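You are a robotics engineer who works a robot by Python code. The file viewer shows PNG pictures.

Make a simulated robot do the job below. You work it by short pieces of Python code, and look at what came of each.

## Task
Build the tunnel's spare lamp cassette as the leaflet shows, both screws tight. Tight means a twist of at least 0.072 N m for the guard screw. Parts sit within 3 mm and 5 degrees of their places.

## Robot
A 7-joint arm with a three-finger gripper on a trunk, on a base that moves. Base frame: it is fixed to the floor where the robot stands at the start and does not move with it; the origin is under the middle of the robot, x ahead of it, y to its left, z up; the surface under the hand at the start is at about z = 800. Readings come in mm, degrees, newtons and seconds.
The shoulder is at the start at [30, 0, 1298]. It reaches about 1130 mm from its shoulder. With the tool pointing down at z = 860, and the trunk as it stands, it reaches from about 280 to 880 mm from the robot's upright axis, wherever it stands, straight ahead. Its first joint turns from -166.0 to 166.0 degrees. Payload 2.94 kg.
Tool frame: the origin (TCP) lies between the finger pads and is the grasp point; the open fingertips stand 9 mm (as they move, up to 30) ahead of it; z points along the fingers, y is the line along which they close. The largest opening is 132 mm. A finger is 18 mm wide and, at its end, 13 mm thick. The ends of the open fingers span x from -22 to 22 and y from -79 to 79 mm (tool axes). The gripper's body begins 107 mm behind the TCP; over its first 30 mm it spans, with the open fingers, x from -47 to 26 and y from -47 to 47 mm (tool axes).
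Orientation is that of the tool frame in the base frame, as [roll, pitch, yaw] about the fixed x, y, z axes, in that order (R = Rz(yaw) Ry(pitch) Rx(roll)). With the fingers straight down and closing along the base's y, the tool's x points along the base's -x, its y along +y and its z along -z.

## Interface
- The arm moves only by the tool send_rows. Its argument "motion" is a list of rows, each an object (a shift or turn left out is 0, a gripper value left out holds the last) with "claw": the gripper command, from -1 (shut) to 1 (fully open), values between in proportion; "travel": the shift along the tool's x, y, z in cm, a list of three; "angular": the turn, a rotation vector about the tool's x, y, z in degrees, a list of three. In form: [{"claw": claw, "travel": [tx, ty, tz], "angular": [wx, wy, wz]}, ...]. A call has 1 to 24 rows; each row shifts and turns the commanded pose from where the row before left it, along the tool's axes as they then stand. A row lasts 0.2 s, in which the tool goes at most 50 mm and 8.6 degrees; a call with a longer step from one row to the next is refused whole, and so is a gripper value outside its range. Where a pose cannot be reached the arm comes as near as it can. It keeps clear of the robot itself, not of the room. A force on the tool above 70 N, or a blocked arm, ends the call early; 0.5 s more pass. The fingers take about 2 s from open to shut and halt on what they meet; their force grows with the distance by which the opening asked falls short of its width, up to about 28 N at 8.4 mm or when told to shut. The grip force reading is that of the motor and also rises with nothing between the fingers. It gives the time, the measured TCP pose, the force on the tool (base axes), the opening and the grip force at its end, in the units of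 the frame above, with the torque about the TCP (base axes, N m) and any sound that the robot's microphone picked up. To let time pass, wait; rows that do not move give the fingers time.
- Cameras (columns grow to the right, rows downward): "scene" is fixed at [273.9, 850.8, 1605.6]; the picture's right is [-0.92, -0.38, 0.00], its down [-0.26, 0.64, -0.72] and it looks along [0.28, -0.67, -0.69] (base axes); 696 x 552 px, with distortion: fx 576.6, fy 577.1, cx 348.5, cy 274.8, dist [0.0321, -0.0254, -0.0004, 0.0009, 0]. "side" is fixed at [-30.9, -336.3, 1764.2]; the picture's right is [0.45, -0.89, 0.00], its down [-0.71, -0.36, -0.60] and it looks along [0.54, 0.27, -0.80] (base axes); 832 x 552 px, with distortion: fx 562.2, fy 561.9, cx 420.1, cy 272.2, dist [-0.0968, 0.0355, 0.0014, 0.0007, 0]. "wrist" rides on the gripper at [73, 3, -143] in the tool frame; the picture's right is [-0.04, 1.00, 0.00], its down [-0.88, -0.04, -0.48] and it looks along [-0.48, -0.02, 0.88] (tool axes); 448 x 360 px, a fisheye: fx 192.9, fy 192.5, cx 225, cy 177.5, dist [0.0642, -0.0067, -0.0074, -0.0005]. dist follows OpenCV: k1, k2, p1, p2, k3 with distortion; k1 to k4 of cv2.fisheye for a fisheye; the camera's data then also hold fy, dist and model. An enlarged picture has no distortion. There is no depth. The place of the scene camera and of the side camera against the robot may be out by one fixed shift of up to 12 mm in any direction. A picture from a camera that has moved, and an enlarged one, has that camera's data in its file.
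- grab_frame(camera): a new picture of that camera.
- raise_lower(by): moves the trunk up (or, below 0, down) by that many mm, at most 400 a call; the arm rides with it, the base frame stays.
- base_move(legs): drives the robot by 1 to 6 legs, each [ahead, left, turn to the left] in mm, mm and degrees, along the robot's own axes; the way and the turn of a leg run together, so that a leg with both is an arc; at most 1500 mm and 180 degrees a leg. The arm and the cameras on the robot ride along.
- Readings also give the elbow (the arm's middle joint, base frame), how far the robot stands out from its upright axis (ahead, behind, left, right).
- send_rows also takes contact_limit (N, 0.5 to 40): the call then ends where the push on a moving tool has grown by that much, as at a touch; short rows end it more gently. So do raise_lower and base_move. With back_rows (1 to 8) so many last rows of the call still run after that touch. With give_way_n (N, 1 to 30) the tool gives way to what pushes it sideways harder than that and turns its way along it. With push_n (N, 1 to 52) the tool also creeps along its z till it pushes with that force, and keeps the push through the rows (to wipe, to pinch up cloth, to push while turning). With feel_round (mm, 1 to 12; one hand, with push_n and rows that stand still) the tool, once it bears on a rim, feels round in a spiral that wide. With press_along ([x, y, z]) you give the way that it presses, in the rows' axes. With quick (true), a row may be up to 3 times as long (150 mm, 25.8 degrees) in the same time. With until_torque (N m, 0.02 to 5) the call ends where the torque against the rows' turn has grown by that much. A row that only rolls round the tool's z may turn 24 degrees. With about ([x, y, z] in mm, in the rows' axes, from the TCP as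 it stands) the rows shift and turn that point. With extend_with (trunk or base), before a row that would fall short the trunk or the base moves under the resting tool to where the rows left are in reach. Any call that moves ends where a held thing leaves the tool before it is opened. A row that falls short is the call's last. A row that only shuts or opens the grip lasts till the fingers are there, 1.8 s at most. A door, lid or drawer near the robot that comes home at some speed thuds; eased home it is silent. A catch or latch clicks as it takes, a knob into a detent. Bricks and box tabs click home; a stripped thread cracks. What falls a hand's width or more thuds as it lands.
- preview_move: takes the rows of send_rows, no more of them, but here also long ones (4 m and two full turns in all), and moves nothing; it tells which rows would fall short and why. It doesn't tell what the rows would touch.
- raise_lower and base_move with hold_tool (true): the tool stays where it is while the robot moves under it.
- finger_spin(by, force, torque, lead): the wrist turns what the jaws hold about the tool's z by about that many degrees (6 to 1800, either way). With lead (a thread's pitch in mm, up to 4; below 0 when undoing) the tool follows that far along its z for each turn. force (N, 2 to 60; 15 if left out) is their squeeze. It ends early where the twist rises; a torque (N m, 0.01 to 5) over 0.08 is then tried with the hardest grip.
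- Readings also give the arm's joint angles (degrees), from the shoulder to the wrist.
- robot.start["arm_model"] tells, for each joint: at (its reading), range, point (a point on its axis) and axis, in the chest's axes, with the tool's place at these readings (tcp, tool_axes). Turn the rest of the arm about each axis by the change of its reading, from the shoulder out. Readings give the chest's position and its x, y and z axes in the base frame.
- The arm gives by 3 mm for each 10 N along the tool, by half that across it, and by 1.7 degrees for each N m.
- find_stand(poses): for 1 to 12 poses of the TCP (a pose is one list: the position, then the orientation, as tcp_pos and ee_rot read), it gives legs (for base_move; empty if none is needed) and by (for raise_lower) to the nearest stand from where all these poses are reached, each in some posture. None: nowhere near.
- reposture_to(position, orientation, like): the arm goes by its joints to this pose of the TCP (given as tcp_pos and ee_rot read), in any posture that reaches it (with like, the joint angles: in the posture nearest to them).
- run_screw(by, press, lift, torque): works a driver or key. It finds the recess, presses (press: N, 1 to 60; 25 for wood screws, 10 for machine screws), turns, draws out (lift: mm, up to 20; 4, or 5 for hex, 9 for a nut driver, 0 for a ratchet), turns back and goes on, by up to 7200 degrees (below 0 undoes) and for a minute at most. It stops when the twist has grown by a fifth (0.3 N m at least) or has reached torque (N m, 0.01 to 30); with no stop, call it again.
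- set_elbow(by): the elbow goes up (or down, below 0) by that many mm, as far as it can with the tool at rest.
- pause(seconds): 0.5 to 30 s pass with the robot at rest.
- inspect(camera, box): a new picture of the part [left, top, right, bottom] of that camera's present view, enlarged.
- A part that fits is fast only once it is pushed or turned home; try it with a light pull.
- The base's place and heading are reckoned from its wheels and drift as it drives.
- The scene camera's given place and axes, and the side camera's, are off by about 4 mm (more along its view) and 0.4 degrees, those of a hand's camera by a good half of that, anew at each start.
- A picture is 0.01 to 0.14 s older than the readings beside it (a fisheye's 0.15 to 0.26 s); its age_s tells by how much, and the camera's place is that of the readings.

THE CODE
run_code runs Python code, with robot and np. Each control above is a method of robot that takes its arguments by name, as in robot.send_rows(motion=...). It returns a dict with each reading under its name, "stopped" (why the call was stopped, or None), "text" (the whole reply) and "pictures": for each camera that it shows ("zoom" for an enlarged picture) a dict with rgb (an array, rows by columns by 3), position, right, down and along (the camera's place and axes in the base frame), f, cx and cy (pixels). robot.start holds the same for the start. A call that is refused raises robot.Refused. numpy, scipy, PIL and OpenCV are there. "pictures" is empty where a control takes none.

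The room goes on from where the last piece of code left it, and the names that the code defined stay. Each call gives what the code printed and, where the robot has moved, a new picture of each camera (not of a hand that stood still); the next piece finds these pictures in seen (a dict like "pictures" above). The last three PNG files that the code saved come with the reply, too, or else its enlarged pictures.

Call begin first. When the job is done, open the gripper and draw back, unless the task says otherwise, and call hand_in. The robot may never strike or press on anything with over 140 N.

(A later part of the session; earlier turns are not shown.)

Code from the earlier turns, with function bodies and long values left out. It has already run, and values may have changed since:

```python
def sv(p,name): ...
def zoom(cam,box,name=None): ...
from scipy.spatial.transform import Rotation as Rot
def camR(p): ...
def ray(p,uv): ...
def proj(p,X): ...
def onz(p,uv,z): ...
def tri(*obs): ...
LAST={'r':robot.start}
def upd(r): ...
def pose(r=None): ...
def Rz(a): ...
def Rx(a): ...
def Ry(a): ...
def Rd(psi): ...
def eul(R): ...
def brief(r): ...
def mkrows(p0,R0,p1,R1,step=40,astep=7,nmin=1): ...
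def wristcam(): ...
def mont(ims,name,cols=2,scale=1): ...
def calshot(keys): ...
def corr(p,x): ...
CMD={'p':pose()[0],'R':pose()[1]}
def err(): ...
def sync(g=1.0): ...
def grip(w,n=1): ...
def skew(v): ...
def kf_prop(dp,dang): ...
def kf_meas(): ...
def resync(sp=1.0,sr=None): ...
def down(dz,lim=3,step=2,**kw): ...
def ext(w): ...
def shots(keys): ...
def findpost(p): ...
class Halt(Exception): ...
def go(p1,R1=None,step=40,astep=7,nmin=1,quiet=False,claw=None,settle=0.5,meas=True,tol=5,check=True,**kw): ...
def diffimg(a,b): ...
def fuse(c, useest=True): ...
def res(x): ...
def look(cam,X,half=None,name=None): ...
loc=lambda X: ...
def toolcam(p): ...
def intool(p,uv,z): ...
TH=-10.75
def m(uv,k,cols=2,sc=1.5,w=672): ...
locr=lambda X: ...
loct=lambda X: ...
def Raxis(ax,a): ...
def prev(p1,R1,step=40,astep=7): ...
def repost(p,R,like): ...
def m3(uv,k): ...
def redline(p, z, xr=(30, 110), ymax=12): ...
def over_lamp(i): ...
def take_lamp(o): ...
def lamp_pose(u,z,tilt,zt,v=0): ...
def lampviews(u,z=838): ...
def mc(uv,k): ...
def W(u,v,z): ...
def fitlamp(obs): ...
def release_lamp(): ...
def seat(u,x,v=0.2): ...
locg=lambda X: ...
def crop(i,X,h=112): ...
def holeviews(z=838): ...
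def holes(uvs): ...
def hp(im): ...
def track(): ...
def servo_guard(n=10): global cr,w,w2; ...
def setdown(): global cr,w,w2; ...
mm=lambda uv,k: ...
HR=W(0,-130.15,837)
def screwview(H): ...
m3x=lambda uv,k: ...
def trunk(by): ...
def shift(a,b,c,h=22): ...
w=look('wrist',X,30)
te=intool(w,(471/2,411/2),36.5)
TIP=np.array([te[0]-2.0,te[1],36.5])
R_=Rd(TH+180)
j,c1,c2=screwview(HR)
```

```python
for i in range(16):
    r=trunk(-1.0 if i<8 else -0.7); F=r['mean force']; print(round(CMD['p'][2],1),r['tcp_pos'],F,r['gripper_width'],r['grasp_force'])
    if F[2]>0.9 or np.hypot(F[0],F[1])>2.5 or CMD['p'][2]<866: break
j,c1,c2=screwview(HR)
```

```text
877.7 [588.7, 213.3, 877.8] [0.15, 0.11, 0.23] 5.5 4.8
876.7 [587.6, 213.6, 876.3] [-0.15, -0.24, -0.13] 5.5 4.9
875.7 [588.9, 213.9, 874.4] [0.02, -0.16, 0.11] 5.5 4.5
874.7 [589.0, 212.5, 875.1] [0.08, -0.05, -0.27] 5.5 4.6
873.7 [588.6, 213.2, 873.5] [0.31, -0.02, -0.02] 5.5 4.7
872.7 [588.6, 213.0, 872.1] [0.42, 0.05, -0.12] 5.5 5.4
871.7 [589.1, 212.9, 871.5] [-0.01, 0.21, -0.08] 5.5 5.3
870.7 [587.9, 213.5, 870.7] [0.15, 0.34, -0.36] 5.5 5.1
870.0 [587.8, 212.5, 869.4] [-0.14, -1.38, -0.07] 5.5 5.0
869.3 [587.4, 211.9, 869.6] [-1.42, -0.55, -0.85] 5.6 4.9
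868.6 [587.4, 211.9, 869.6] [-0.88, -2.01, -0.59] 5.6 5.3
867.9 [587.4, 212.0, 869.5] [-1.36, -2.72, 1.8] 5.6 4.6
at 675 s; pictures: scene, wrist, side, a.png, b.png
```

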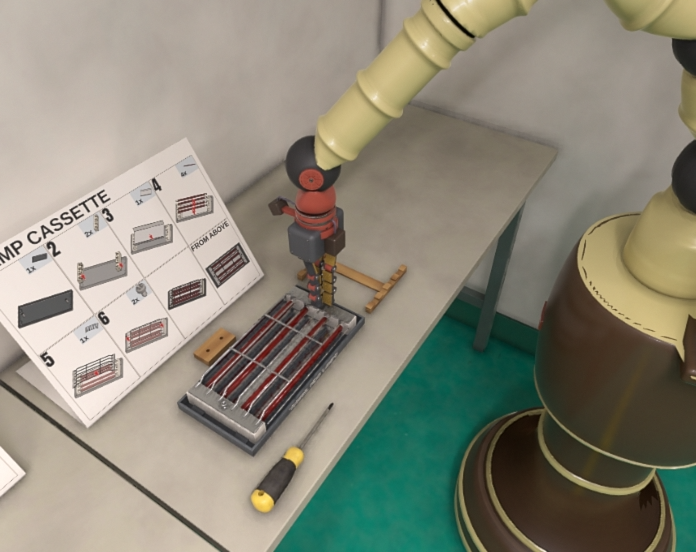

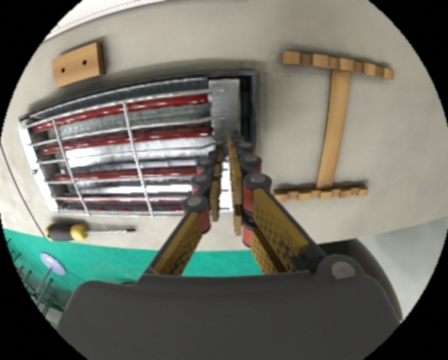

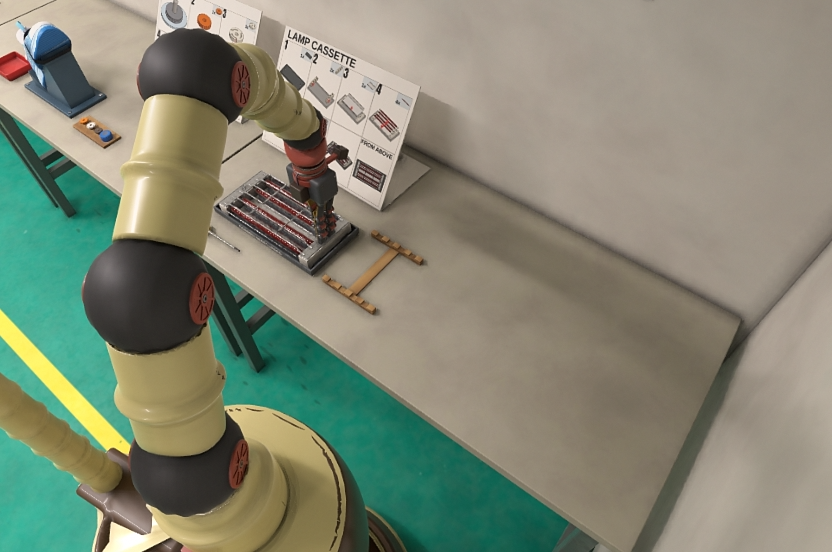

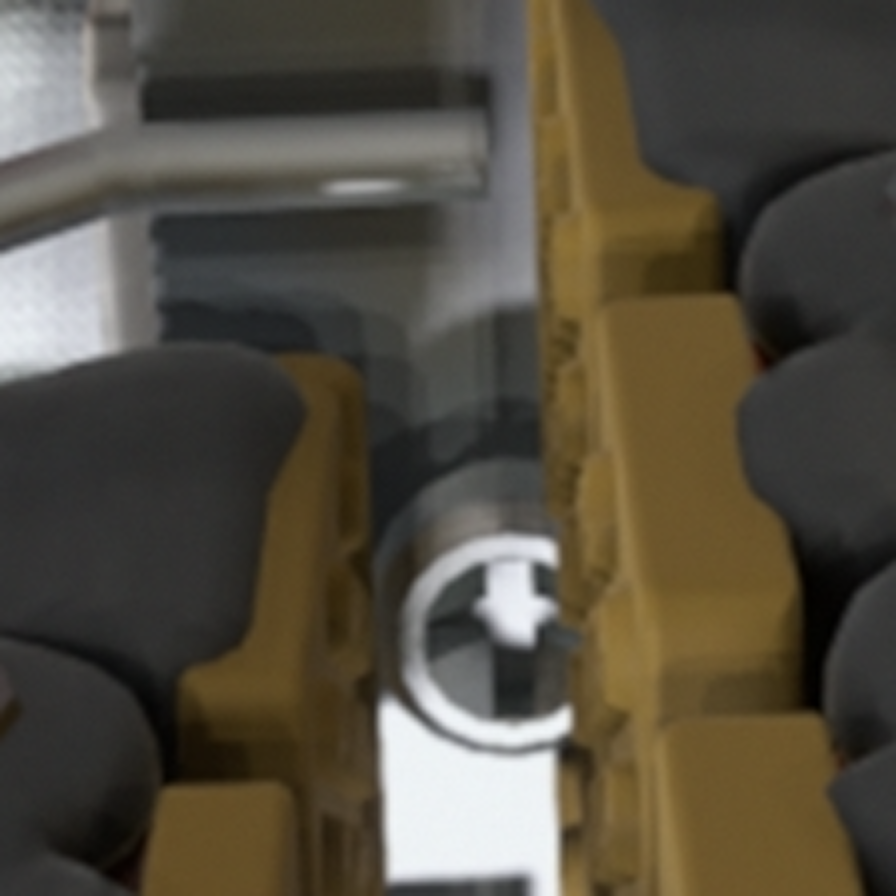

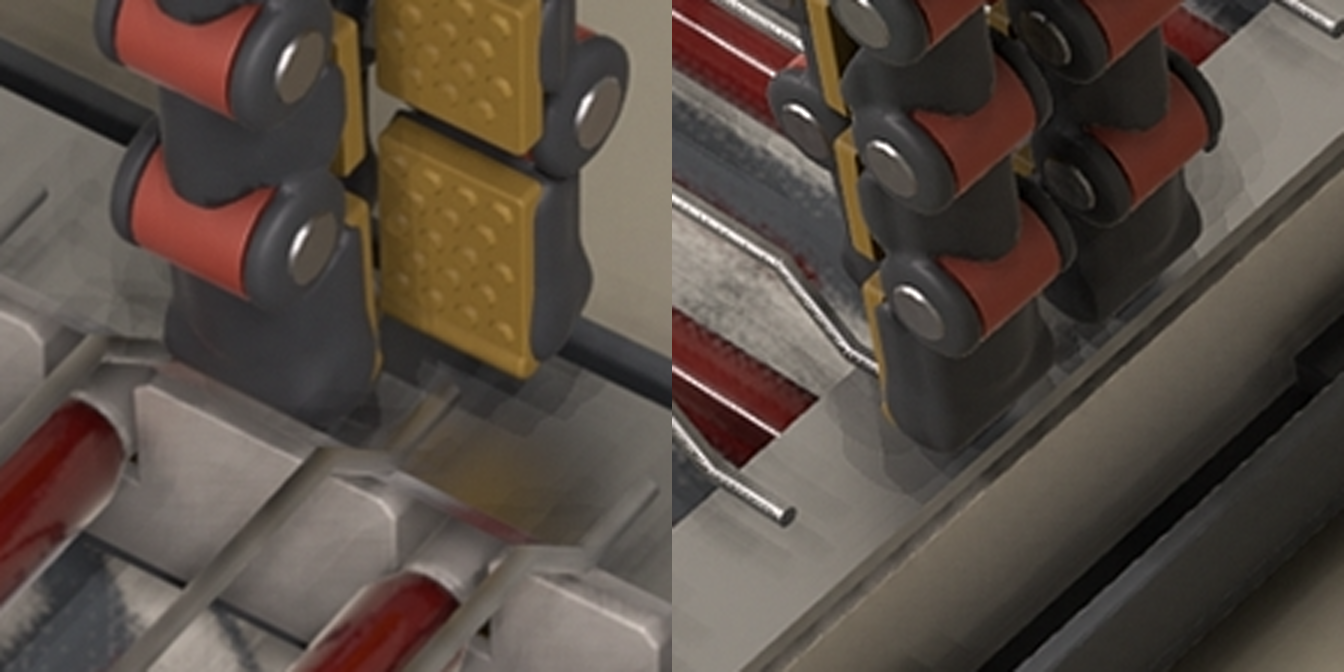

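```python
print(brief(LAST['r']))
trunk(0.7); grip(15); r=upd(robot.pause(seconds=0.5)); resync(0.8)
go(CMD['p']+[0,0,10],step=2,contact_limit=3); go(CMD['p']+[0,0,30],step=8)
print(brief(LAST['r']))
holeviews()
```

```text
t 674.8 p [587.4, 212.0, 869.5] rot [179.9, 0.2, -10.8] F [-1.8, -2.7, 1.8] T [-0.11, 0.02, -0.01] w 5.6 g 4.6 stop None
    mean force: [-1.36, -2.72, 1.8]
None
t 676.8 p [589.2, 213.8, 868.8] rot [-179.8, -0.2, -10.7] F [0.3, -0.4, 0.5] T [0.05, 0.0, -0.01] w 14.7 g 0.1 stop None
    mean force: [-0.7, -1.42, -0.53] | joints allow a turn about the tool's z of: [320.0, -20.0]
est [588.6  213.85 878.1 ] err [-0.8  0.3 -1. ] [ 0.06 -0.22  0.05] F [-0.06, 0.06, -0.07] w 14.7 g 0.2
est [588.63 213.8  908.27] err [ 0.1  -0.15  0.5 ] [ 0.05 -0.18  0.04] F [-0.01, -0.15, -0.17] w 14.7 g 0.1
t 681.0 p [588.7, 213.7, 908.6] rot [-179.9, -0.2, -10.7] F [0.0, 0.8, 0.0] T [0.0, 0.0, -0.01] w 14.7 g 0.1 stop None
    mean force: [-0.01, -0.15, -0.17]
None
at 681 s; pictures: scene, wrist, side, a.png, b.png
```

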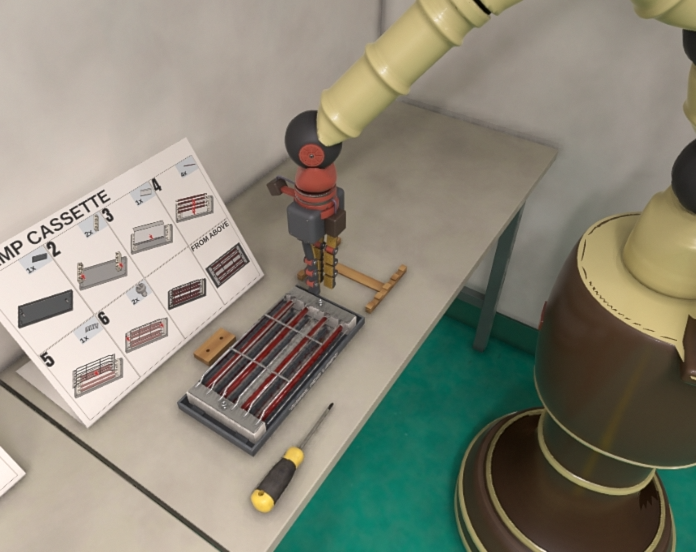

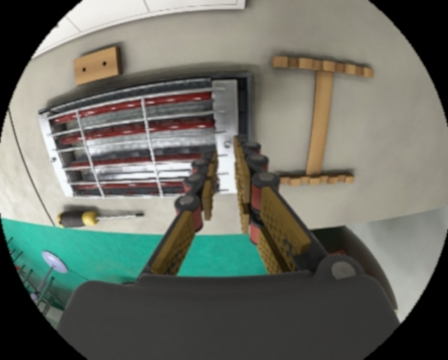

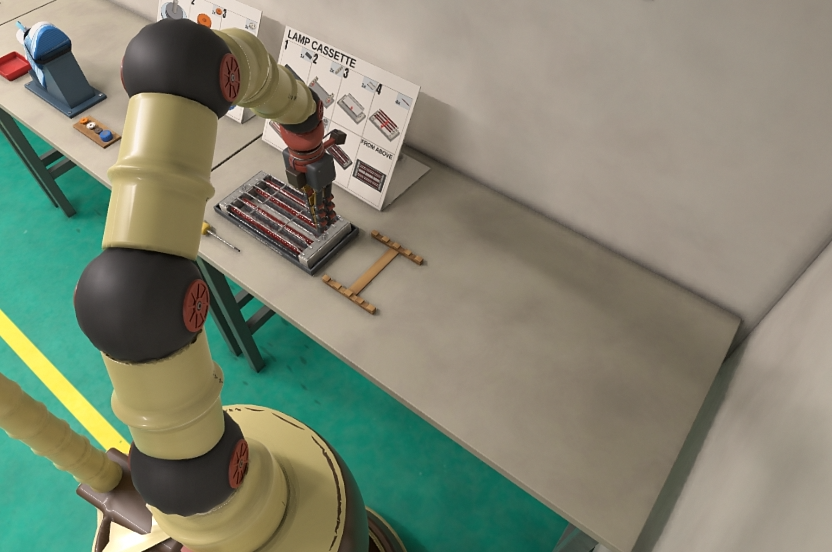

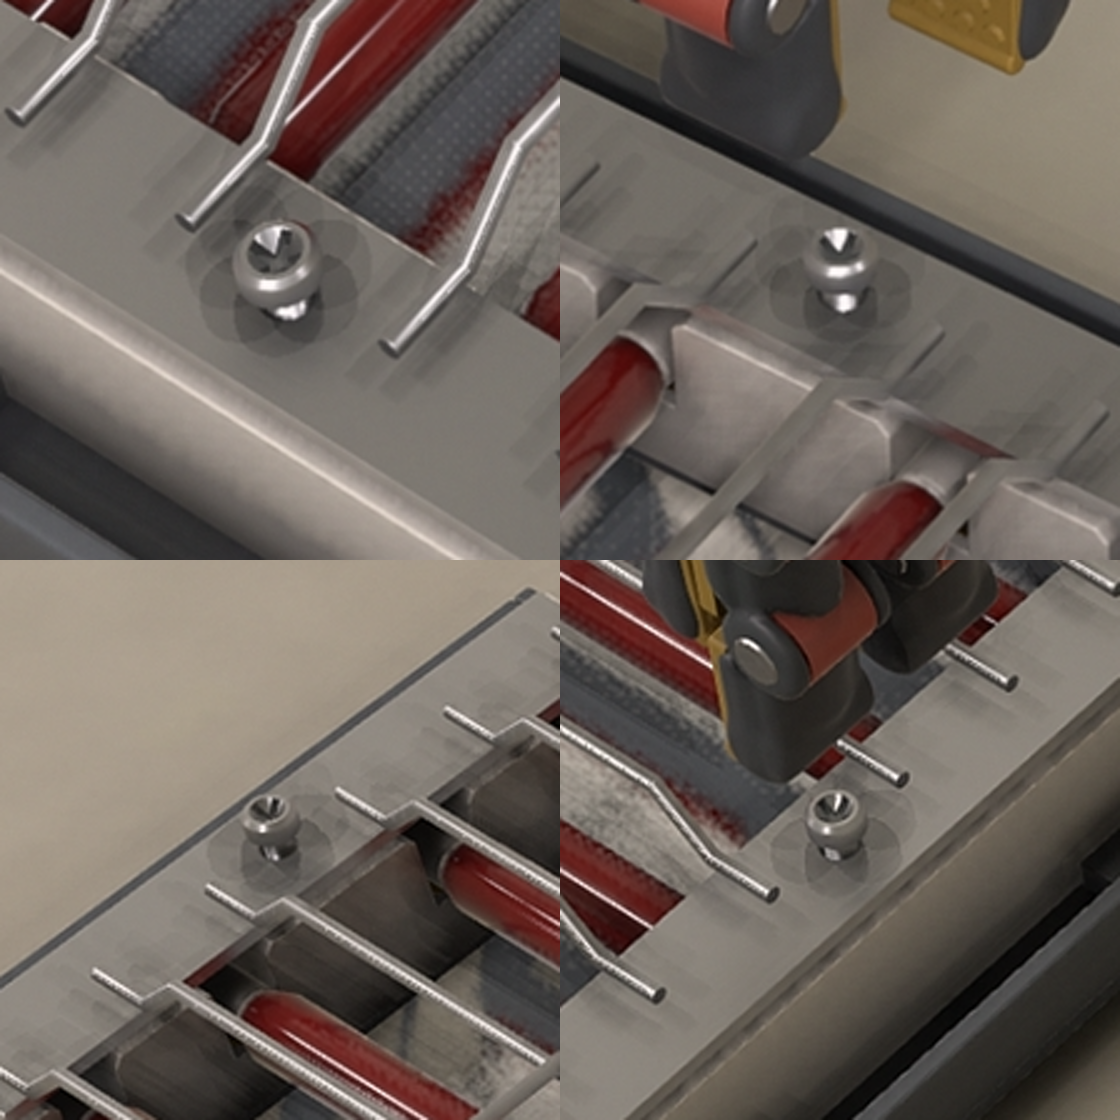

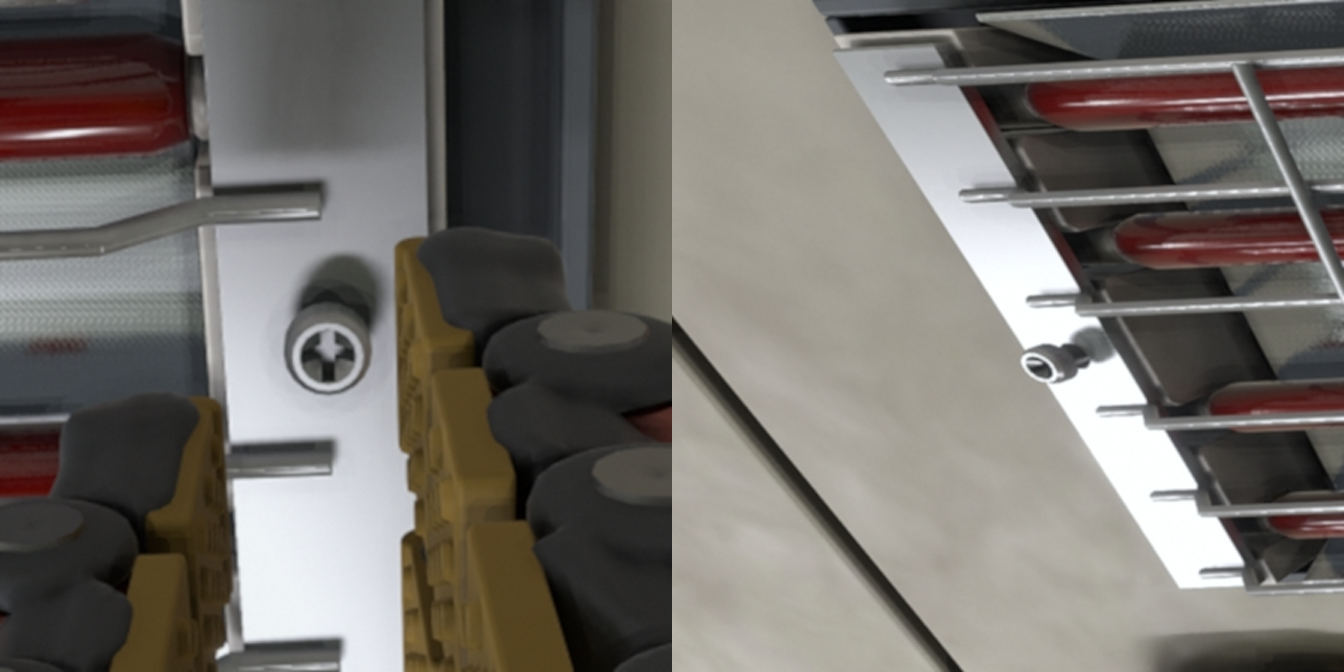

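```python
import inspect as _i
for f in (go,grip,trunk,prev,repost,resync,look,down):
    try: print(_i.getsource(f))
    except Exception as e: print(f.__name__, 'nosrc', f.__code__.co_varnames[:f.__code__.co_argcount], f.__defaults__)
go(CMD['p']+[0,0,70])
go(W(-40,0,990),Rd(TH+90))
go(np.array([505,500,990.]),Rd(TH))
print(LAST['r'].keys()); print(LAST['r']['text'])
```

```text
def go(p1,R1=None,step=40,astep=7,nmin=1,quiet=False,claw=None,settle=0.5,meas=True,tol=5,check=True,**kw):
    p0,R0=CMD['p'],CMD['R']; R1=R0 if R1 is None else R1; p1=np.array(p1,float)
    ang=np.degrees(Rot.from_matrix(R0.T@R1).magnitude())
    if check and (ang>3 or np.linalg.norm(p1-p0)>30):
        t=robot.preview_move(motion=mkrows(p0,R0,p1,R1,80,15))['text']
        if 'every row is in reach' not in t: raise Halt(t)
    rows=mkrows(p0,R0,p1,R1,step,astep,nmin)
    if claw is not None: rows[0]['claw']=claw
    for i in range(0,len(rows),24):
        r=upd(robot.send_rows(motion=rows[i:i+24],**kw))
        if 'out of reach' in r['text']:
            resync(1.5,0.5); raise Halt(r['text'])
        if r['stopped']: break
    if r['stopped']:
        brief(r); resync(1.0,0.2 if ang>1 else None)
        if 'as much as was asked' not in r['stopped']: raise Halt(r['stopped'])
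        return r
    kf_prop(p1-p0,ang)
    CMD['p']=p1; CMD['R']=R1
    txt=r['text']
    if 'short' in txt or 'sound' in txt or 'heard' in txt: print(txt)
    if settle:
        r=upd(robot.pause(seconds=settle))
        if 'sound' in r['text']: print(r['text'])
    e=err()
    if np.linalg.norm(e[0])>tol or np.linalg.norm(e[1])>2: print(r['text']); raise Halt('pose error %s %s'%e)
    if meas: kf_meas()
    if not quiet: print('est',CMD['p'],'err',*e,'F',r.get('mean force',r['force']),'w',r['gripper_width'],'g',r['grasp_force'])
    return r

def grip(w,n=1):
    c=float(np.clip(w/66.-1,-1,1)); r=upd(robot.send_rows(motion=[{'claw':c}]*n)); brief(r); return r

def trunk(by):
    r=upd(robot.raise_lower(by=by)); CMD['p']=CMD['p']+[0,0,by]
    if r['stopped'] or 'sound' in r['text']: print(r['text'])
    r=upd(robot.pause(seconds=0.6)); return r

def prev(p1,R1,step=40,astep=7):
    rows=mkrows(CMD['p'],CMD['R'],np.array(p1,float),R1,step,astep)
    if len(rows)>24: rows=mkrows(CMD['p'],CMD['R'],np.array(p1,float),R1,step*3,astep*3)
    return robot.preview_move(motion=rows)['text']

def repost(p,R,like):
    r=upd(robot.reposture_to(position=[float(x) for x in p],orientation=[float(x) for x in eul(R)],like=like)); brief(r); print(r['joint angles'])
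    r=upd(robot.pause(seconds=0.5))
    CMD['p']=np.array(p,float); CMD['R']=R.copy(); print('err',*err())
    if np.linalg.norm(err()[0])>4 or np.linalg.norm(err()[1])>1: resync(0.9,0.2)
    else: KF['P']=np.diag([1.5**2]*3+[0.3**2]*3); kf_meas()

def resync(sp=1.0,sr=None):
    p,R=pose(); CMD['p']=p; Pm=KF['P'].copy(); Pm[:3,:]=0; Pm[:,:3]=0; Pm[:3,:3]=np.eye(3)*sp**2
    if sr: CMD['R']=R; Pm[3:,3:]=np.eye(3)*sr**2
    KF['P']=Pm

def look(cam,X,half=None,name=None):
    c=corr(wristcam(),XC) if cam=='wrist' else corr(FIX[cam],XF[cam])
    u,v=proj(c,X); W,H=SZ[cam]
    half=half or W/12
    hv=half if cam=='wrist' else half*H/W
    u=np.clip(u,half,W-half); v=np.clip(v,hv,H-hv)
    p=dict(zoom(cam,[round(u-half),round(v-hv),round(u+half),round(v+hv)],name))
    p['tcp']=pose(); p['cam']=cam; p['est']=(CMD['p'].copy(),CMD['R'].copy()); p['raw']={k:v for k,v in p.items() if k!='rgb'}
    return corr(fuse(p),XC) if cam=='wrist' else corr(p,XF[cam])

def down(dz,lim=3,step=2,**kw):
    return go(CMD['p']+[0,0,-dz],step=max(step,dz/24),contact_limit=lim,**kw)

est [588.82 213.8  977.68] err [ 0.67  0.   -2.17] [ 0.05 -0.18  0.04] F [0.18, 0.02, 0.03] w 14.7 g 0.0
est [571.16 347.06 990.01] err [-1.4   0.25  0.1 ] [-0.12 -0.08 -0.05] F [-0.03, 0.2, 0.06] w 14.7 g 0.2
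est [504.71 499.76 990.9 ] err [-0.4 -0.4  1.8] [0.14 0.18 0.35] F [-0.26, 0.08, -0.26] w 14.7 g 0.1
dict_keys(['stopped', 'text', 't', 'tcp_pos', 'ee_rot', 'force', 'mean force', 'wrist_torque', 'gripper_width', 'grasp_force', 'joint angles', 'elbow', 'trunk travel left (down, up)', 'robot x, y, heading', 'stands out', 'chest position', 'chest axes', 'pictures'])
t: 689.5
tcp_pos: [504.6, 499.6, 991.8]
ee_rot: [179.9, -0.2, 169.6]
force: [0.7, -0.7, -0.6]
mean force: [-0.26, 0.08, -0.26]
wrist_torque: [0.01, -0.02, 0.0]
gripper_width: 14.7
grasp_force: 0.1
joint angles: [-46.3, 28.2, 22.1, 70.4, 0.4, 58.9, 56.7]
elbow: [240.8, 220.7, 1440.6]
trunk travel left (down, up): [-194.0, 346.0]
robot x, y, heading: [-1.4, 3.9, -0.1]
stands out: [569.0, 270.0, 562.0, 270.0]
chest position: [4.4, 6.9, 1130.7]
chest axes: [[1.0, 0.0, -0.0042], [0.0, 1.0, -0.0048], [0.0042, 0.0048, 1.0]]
at 689 s; pictures: scene, wrist, side
```

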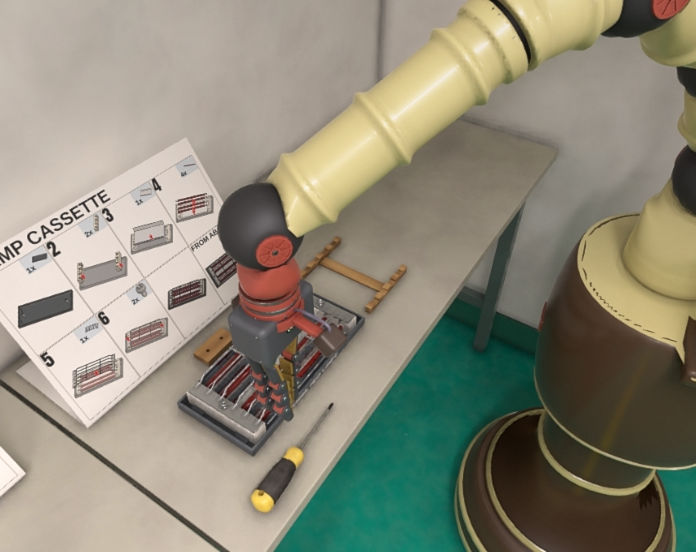

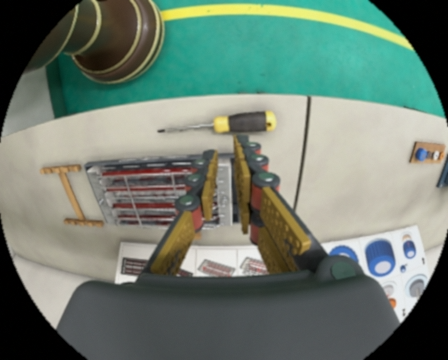

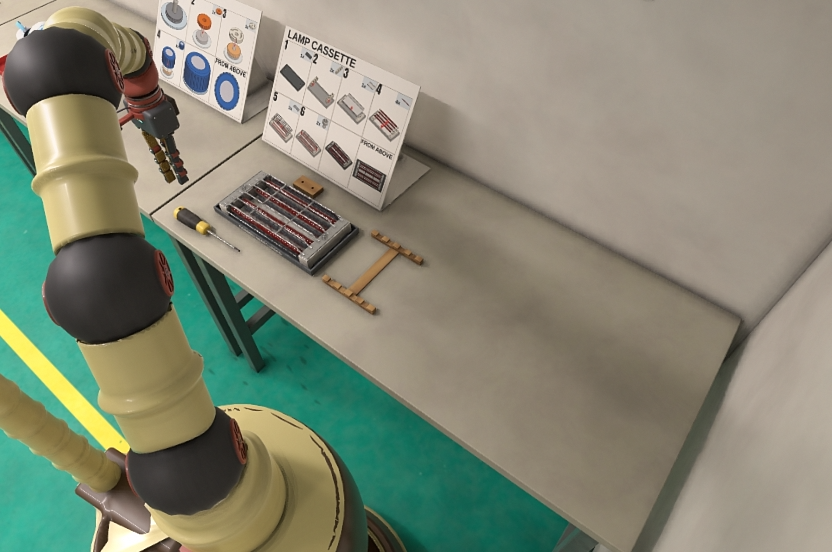

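```python
grip(70)
go(np.array([512,525,930.]),Rd(TH))
pw=look('wrist',np.array([505,490,815.]),75); ps=look('scene',np.array([505,480,815.]),70); pd=look('side',np.array([505,480,815.]),70)
pw2=look('wrist',np.array([511,530,817.]),45)
print(pw['rgb'].shape, ps['rgb'].shape, pd['rgb'].shape)
from PIL import Image
Image.fromarray(pw['rgb']).save('a.png'); Image.fromarray(pw2['rgb']).save('b.png'); Image.fromarray(ps['rgb']).save('c.png')
```

```text
t 690.8 p [503.8, 499.0, 991.1] rot [179.8, 0.0, 169.5] F [-0.2, 0.1, -0.2] T [0.01, 0.0, 0.0] w 70.7 g 0.2 stop None
    mean force: [-0.04, 0.08, -0.03] | joints allow a turn about the tool's z of: [110.0, -230.0]
est [511.59 524.67 929.62] err [-1.  -1.  -1.2] [0.12 0.08 0.25] F [0.34, -0.24, -0.25] w 70.7 g 0.0
(448, 448, 3) (549, 696, 3) (550, 832, 3)
at 692 s; pictures: scene, wrist, side, a.png, b.png, c.png
```

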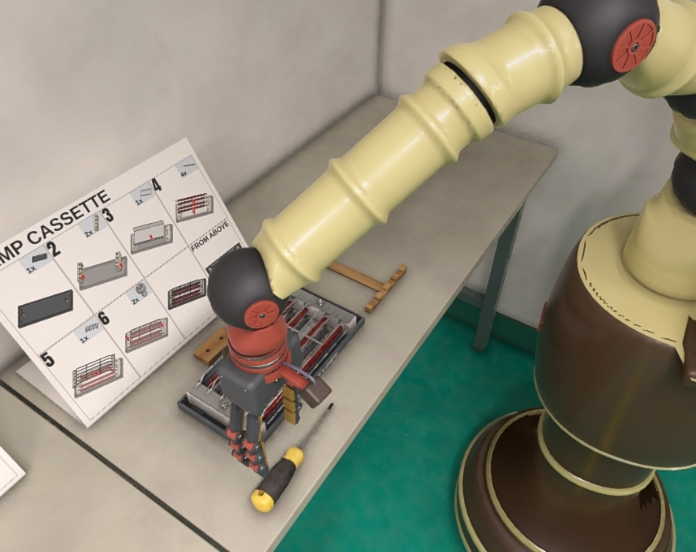

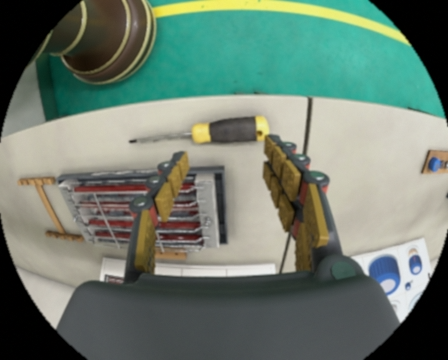

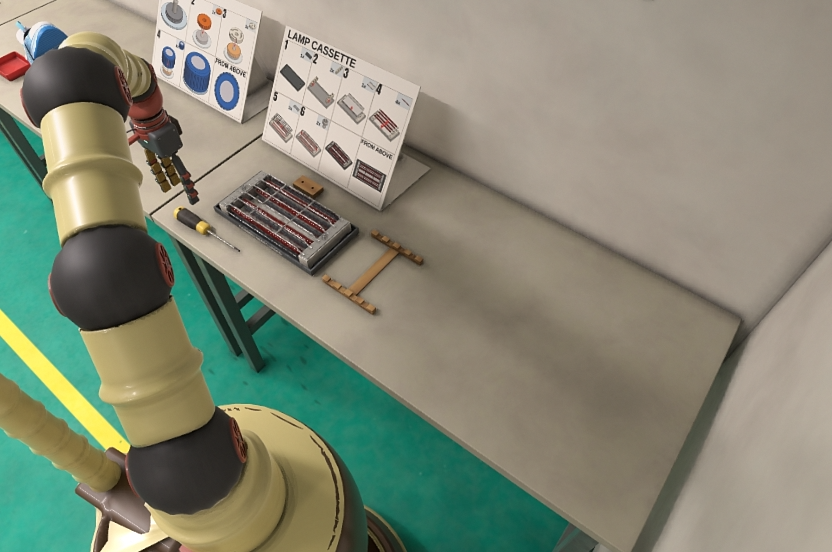

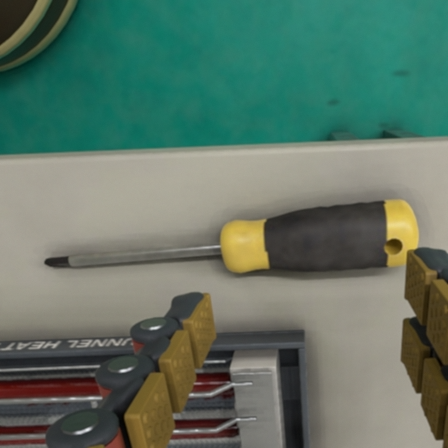

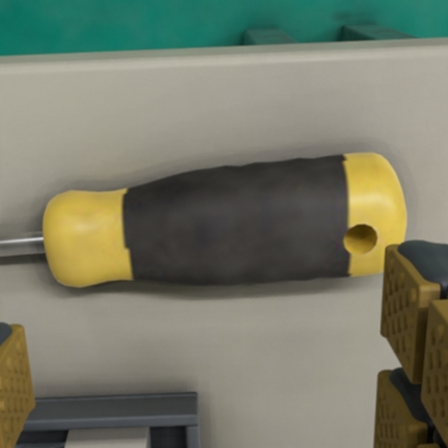

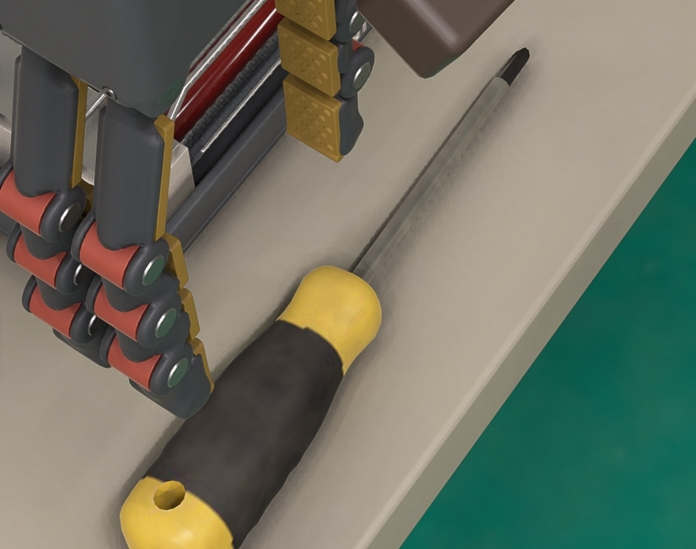

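```python
T0=np.array([491,378.7,804.]); S0=np.array([505,478,811.]); Rr=np.array([519,580,817.])
ims=[]
for X in (T0,S0,Rr):
    ims.append(crop(look('wrist',X,30),X,168))
    ims.append(crop(look('scene',X,58),X,168))
    ims.append(crop(look('side',X,69),X,168))
DV=ims
mont(ims,'a.png',3,1.5)
print([i['rgb'].shape for i in ims])
```

```text
[(336, 336, 3), (336, 336, 3), (336, 336, 3), (336, 336, 3), (336, 336, 3), (336, 336, 3), (336, 336, 3), (336, 336, 3), (336, 336, 3)]
at 692 s; pictures: a.png
```

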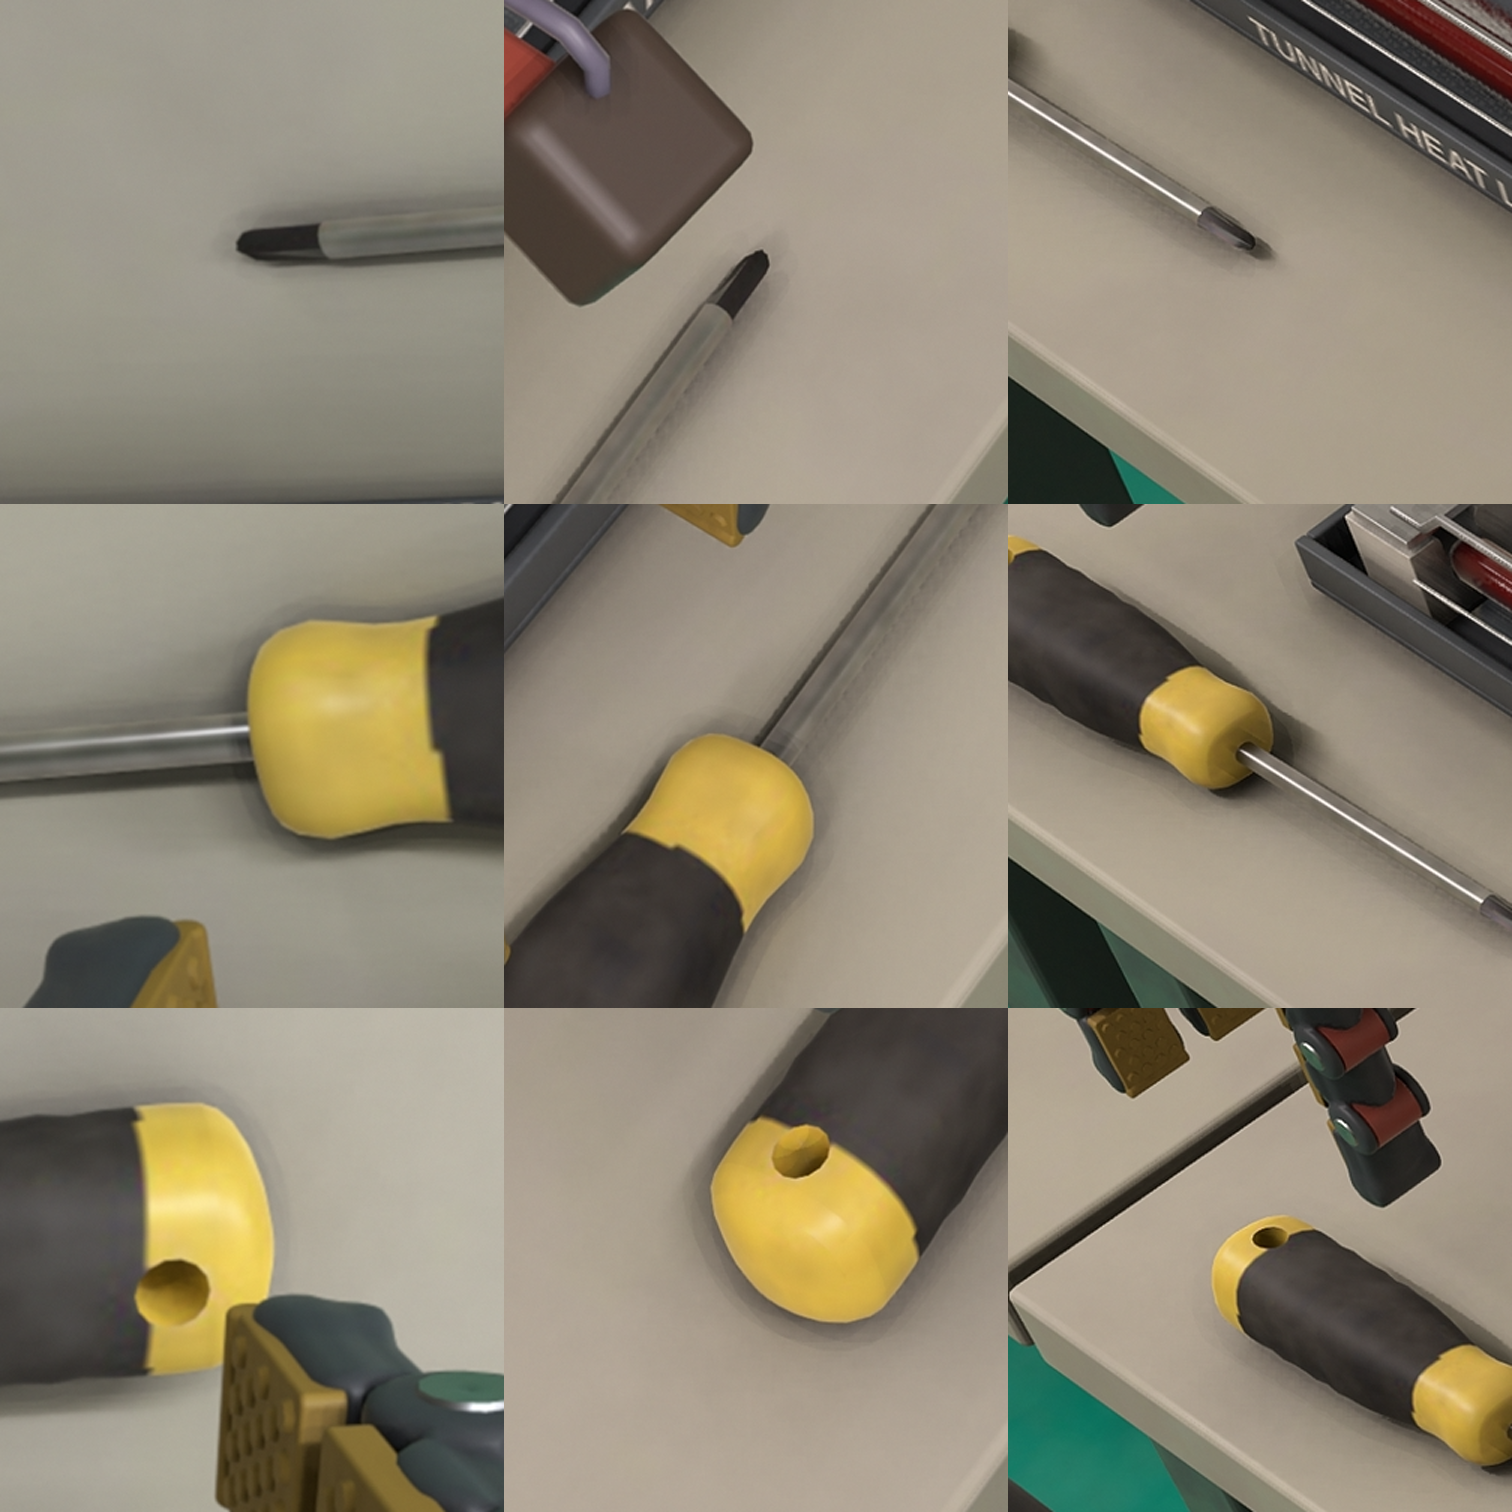

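```python
q=lambda uv,k: m(uv,k,3,1.5,504)+1/3-0.5
tip,e=tri((DV[0],q((238,243),0)),(DV[1],q((765,254),1)),(DV[2],q((1255,246),2))); print('tip',tip,e,loct(tip))
root,e=tri((DV[3],q((252,737),3)),(DV[5],q((1243,751),5))); print('root',root,e,loct(root))
hole,e=tri((DV[6],q((172,1292),6)),(DV[7],q((801,1151),7)),(DV[8],q((1270,1238),8))); print('hole',hole,e,loct(hole))
ax=(root-tip)/np.linalg.norm(root-tip); print(ax,np.linalg.norm(root-tip),np.degrees(np.arcsin(ax[2])),np.degrees(np.arctan2(ax[1],ax[0])))
def dax(p,uv,A=tip,a=ax):
    o,d=ray(p,uv); n=np.cross(a,d); n/=np.linalg.norm(n)
    s=np.linalg.lstsq(np.c_[a,-d],o-A,rcond=None)[0][0]
    return round(float(s),1), round(float((o-A)@n),1)
for uv in [(385,152),(345,156),(300,160),(250,164),(200,171),(160,179),(128,188),(85,190),(60,194),(80,286),(133,279),(180,283),(230,284),(290,280),(350,275),(380,273),(406,215),(44,240)]:
    print(uv,dax(pw2,uv))
for uv in [(0,57),(224,48),(447,38)]: print('edge',loct(onz(pw2,uv,800)))
for uv in [(0,155),(224,146),(447,137)]: print('edge',loct(onz(pw,uv,800)))
```

```text
tip [489.16 379.18 806.94] [0.88, 0.78, 1.17] [-127.11   16.27  806.94]
root [501.66 479.64 815.6 ] [0.26, 0.26] [-133.56  117.29  815.6 ]
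hole [516.17 567.54 833.12] [0.56, 0.43, 0.74] [-135.7   206.36  833.12]
[0.12 0.99 0.09] 101.59968975367771 4.884916288028416 82.90151306397337
(385, 152) (199.5, 16.7)
(345, 156) (188.7, 16.6)
(300, 160) (176.5, 16.6)
(250, 164) (162.7, 16.7)
(200, 171) (148.7, 16.0)
(160, 179) (137.2, 14.9)
(128, 188) (127.9, 13.2)
(85, 190) (115.4, 13.7)
(60, 194) (108.0, 13.2)
(80, 286) (111.0, -13.1)
(133, 279) (126.8, -12.2)
(180, 283) (140.5, -14.3)
(230, 284) (154.9, -15.6)
(290, 280) (172.0, -15.7)
(350, 275) (188.9, -15.5)
(380, 273) (197.2, -15.6)
(406, 215) (204.8, -0.4)
(44, 240) (101.6, 0.8)
edge [-182.38  108.37  800.  ]
edge [-182.18  171.26  800.  ]
edge [-182.25  233.2   800.  ]
edge [-182.82    5.63  800.  ]
edge [-182.44  122.33  800.  ]
edge [-182.09  236.38  800.  ]
at 692 s; pictures: none, as the robot has not moved
```

```python
for j in robot.start['arm_model']['joints'] if isinstance(robot.start['arm_model'],dict) and 'joints' in robot.start['arm_model'] else [robot.start['arm_model']]: print(j)
Uv=W(1,0,0)-W(0,0,0); Vv=W(0,1,0)-W(0,0,0); print(Uv,Vv)
def Rh(tilt):  # tool along +U, pointing down by tilt, camera up
    z=Uv*np.cos(np.radians(tilt))-np.array([0,0,1.])*np.sin(np.radians(tilt)); y=-Vv; x=np.cross(y,z)
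    return np.c_[x,y,z]
print(Rh(3.3)); print(Rh(90)); print(Rd(TH+180))
def prevpath(pts):
    rows=[]; p,R=CMD['p'],CMD['R']
    for p1,R1 in pts:
        rows+=mkrows(p,R,np.array(p1,float),R1,150,30); p,R=np.array(p1,float),R1
    print(len(rows)); return robot.preview_move(motion=rows)['text']
print(prevpath([(W(-135,222,1000),Rd(TH+90)),(W(-135,222,1000),Rd(TH+180)),(W(-240,222,950),Rh(45)),(W(-290,222,900),Rh(3.3)),(W(-290,222,823),Rh(3.3)),(W(-214,222,819),Rh(3.3))]))
```

```text
{'at': [27.12, 11.62, 27.58, 102.89, 0.11, 37.76, -27.21], 'range': [[-164.0, 164.0], [-84.0, 118.0], [-26.0, 95.0], [2.0, 147.0], [-164.0, 164.0], [-115.0, 115.0], [-172.0, 172.0]], 'point': [[25.6, 0.9, -176.8], [24.9, 1.0, 1.2], [64.1, -19.3, 220.4], [218.0, -98.3, 368.0], [319.7, -150.4, 289.8], [474.1, -229.2, 69.0], [474.6, -229.2, -1.0]], 'axis': [[0.0039, -0.0008, -1.0], [0.4559, 0.89, 0.0011], [0.4559, 0.89, 0.0011], [0.4559, 0.89, 0.0011], [0.55, -0.2808, -0.7866], [0.4572, 0.8893, 0.0023], [0.0069, -0.001, -1.0]], 'slides': [False, False, False, False, False, False, False], 'tcp': [476.0, -229.4, -199.0], 'tool_axes': [[-1.0, 0.0, -0.0069], [0.0, 1.0, -0.001], [0.0069, -0.001, -1.0]]}
[ 0.98 -0.19  0.  ] [0.19 0.98 0.  ]
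[[ 0.06 -0.19  0.98]
 [-0.01 -0.98 -0.19]
 [ 1.   -0.   -0.06]]
[[ 0.98 -0.19  0.  ]
 [-0.19 -0.98 -0.  ]
 [ 0.   -0.   -1.  ]]
[[ 0.98 -0.19  0.  ]
 [-0.19 -0.98  0.  ]
 [ 0.    0.   -1.  ]]
12
would fall short: row 10, 11 (row 10: the arm would meet the robot's body; short by 24.0 mm and 14.0 degrees; another posture of the arm reaches the last pose; with extend_with the robot looks for a place from which the rows are in reach)
at 692 s; pictures: scene, wrist, side
```

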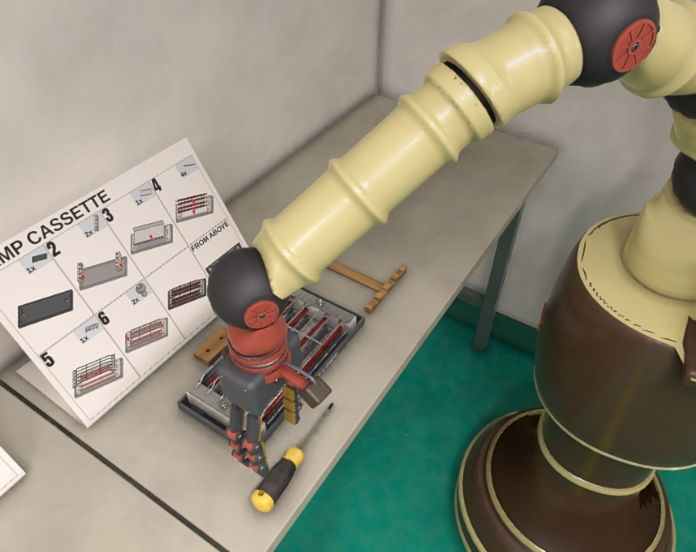

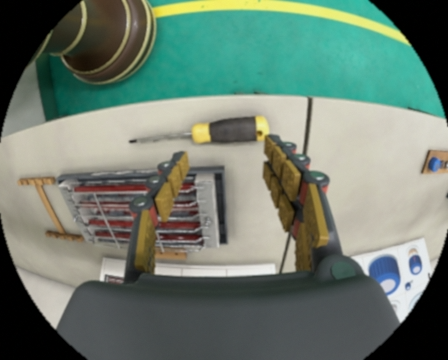

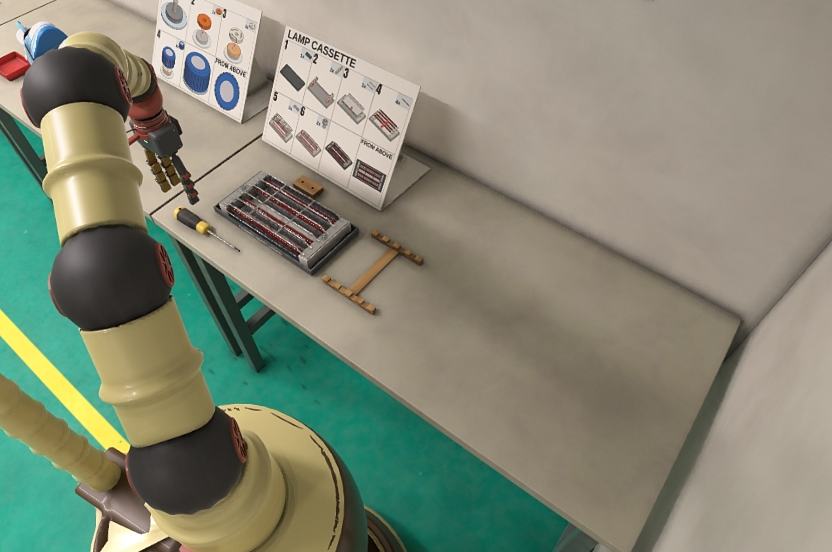

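```python
AM=robot.start['arm_model']
from scipy.optimize import least_squares
def fkc(qq):
    R=np.eye(3); t=np.zeros(3); pts=[]
    for i in range(7):
        a=np.array(AM['axis'][i]); a=a/np.linalg.norm(a); p=np.array(AM['point'][i])
        pts.append(R@p+t)
        Ri=Rot.from_rotvec(a*np.radians(qq[i]-AM['at'][i])).as_matrix()
        t=t+R@(p-Ri@p); R=R@Ri
    return R@np.array(AM['tcp'])+t, R@np.array(AM['tool_axes']).T, pts
def fk(qq,dz=0):
    r=LAST['r']; C=np.array(r['chest axes']).T; c=np.array(r['chest position'])+[0,0,dz]
    p,R,pts=fkc(qq); return C@p+c, C@R, [C@x+c for x in pts]
r=upd(robot.pause(seconds=0.5))
p_,R_,pts=fk(r['joint angles']); print(p_,r['tcp_pos'],eul(R_),r['ee_rot'],r['joint angles'],np.round(pts))
RG=np.array(AM['range'])
def ik(p,R,q0,dz=0):
    q0=np.clip(np.array(q0,float),RG[:,0]+.01,RG[:,1]-.01)
    def f(qq):
        a,b,_=fk(qq,dz); return np.r_[a-p,Rot.from_matrix(b.T@R).as_rotvec(degrees=True)*5,(qq[2]-q0[2])*0.05]
    s=least_squares(f,q0,bounds=(RG[:,0],RG[:,1])); return s.x,np.linalg.norm(s.fun[:6])
qq=r['joint angles']
for p,R in [(W(-135,222,1000),Rd(TH+90)),(W(-135,222,1000),Rd(TH+180)),(W(-200,222,950),Rh(70)),(W(-240,222,950),Rh(45)),(W(-260,222,950),Rh(25)),(W(-290,222,900),Rh(3.3)),(W(-290,222,823),Rh(3.3)),(W(-214,222,819),Rh(3.3))]:
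    qq,e=ik(p,R,qq); print(np.round(qq),round(e,1),np.round(fk(qq)[2][3]),np.round(fk(qq)[2][5]))
```

```text
[508.57 524.62 932.64] [510.9, 523.7, 928.9] [179.82   0.16 169.49] [179.8, -0.1, 169.5] [-47.3, 34.7, 22.9, 66.5, 0.2, 55.4, 57.7] [[  30.    5.  954.]
 [  31.    7. 1132.]
 [ 117.  101. 1316.]
 [ 260.  257. 1399.]
 [ 350.  354. 1359.]
 [ 508.  524. 1201.]
 [ 508.  524. 1131.]]
[-50.  38.  23.  50.   0.  69. -30.] 0.0 [ 260.  278. 1377.] [ 520.  583. 1268.]
[ -50.   38.   23.   50.    0.   69. -120.] 0.0 [ 260.  278. 1377.] [ 520.  583. 1268.]
[-61.  33.  23.  69. -25.  51. -93.] 0.0 [ 191.  298. 1408.] [ 366.  612. 1202.]
[-72.  35.  23.  77. -58.  56. -58.] 0.0 [ 133.  330. 1400.] [ 231.  638. 1140.]
[-79.  41.  23.  77. -74.  70. -42.] 0.0 [ 102.  367. 1360.] [ 158.  651. 1063.]
[-84.  57.  23.  70. -85.  89. -30.] 0.0 [  77.  419. 1251.] [105. 662. 915.]
[-84.  66.  23.  63. -85.  89. -28.] 0.0 [  79.  433. 1184.] [105. 662. 838.]
[-77.  66.  23.  63. -90.  86. -28.] 0.0 [ 127.  425. 1181.] [179. 647. 834.]
at 693 s; pictures: scene, wrist, side
```

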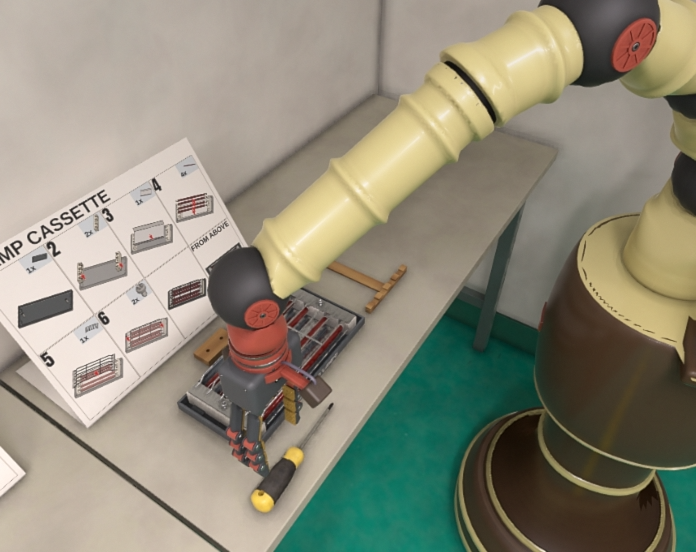

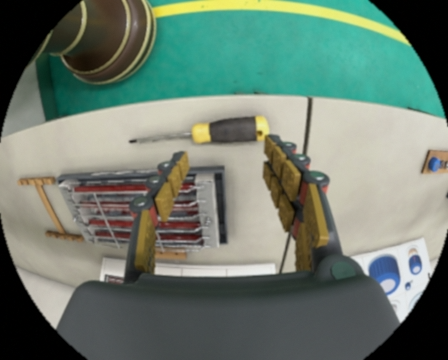

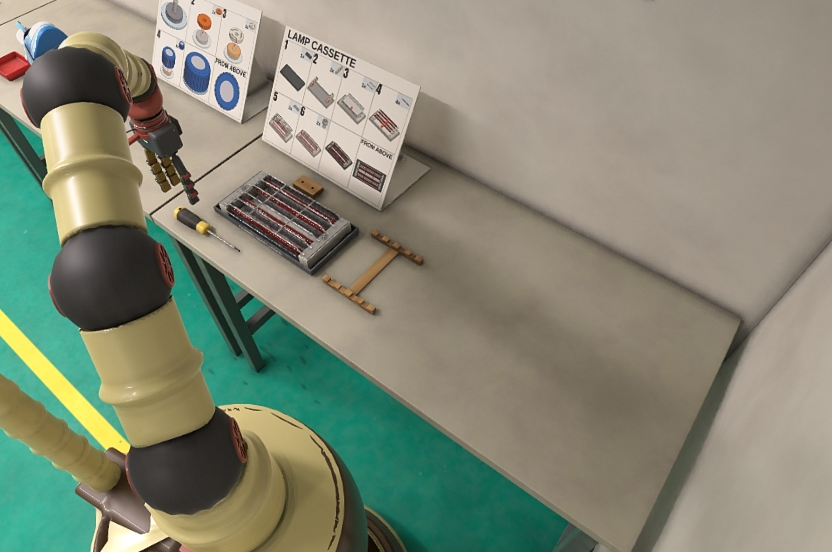

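```python
def prevpath(pts,step=150,astep=30):
    rows=[]; p,R=CMD['p'],CMD['R']
    for p1,R1 in pts:
        rows+=mkrows(p,R,np.array(p1,float),R1,step,astep); p,R=np.array(p1,float),R1
    return len(rows), robot.preview_move(motion=rows)['text']
base=[(W(-135,222,1000),Rd(TH+90)),(W(-135,222,1000),Rd(TH+180)),(W(-200,222,950),Rh(70)),(W(-240,222,950),Rh(45)),(W(-260,222,950),Rh(25))]
print(prevpath(base))
for tail in ([(W(-275,222,900),Rh(3.3)),(W(-275,222,823),Rh(3.3)),(W(-214,222,819),Rh(3.3))],
             [(W(-275,222,950),Rh(15)),(W(-275,222,950),Rh(3.3)),(W(-275,222,823),Rh(3.3)),(W(-214,222,819),Rh(3.3))],
             [(W(-275,222,823),Rh(25)),(W(-275,222,823),Rh(3.3)),(W(-214,222,819),Rh(3.3))]):
    print(prevpath(base+tail,100,22))
```

```text
(9, 'every row is in reach')
(17, "would fall short: row 15, 16 (row 15: the arm would meet the robot's body; short by 24.0 mm and 10.0 degrees; another posture of the arm reaches the last pose; with extend_with the robot looks for a place from which the rows are in reach)")
(19, "would fall short: row 16, 17, 18, 19 (row 16: the arm would meet the robot's body; short by 1.0 mm and 6.0 degrees; another posture of the arm reaches the last pose; with extend_with the robot looks for a place from which the rows are in reach)")
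(18, "would fall short: row 17 (row 17: the arm would meet the robot's body; short by 1.0 mm and 15.0 degrees; another posture of the arm reaches the last pose; with extend_with the robot looks for a place from which the rows are in reach)")
at 693 s; pictures: scene, wrist, side
```

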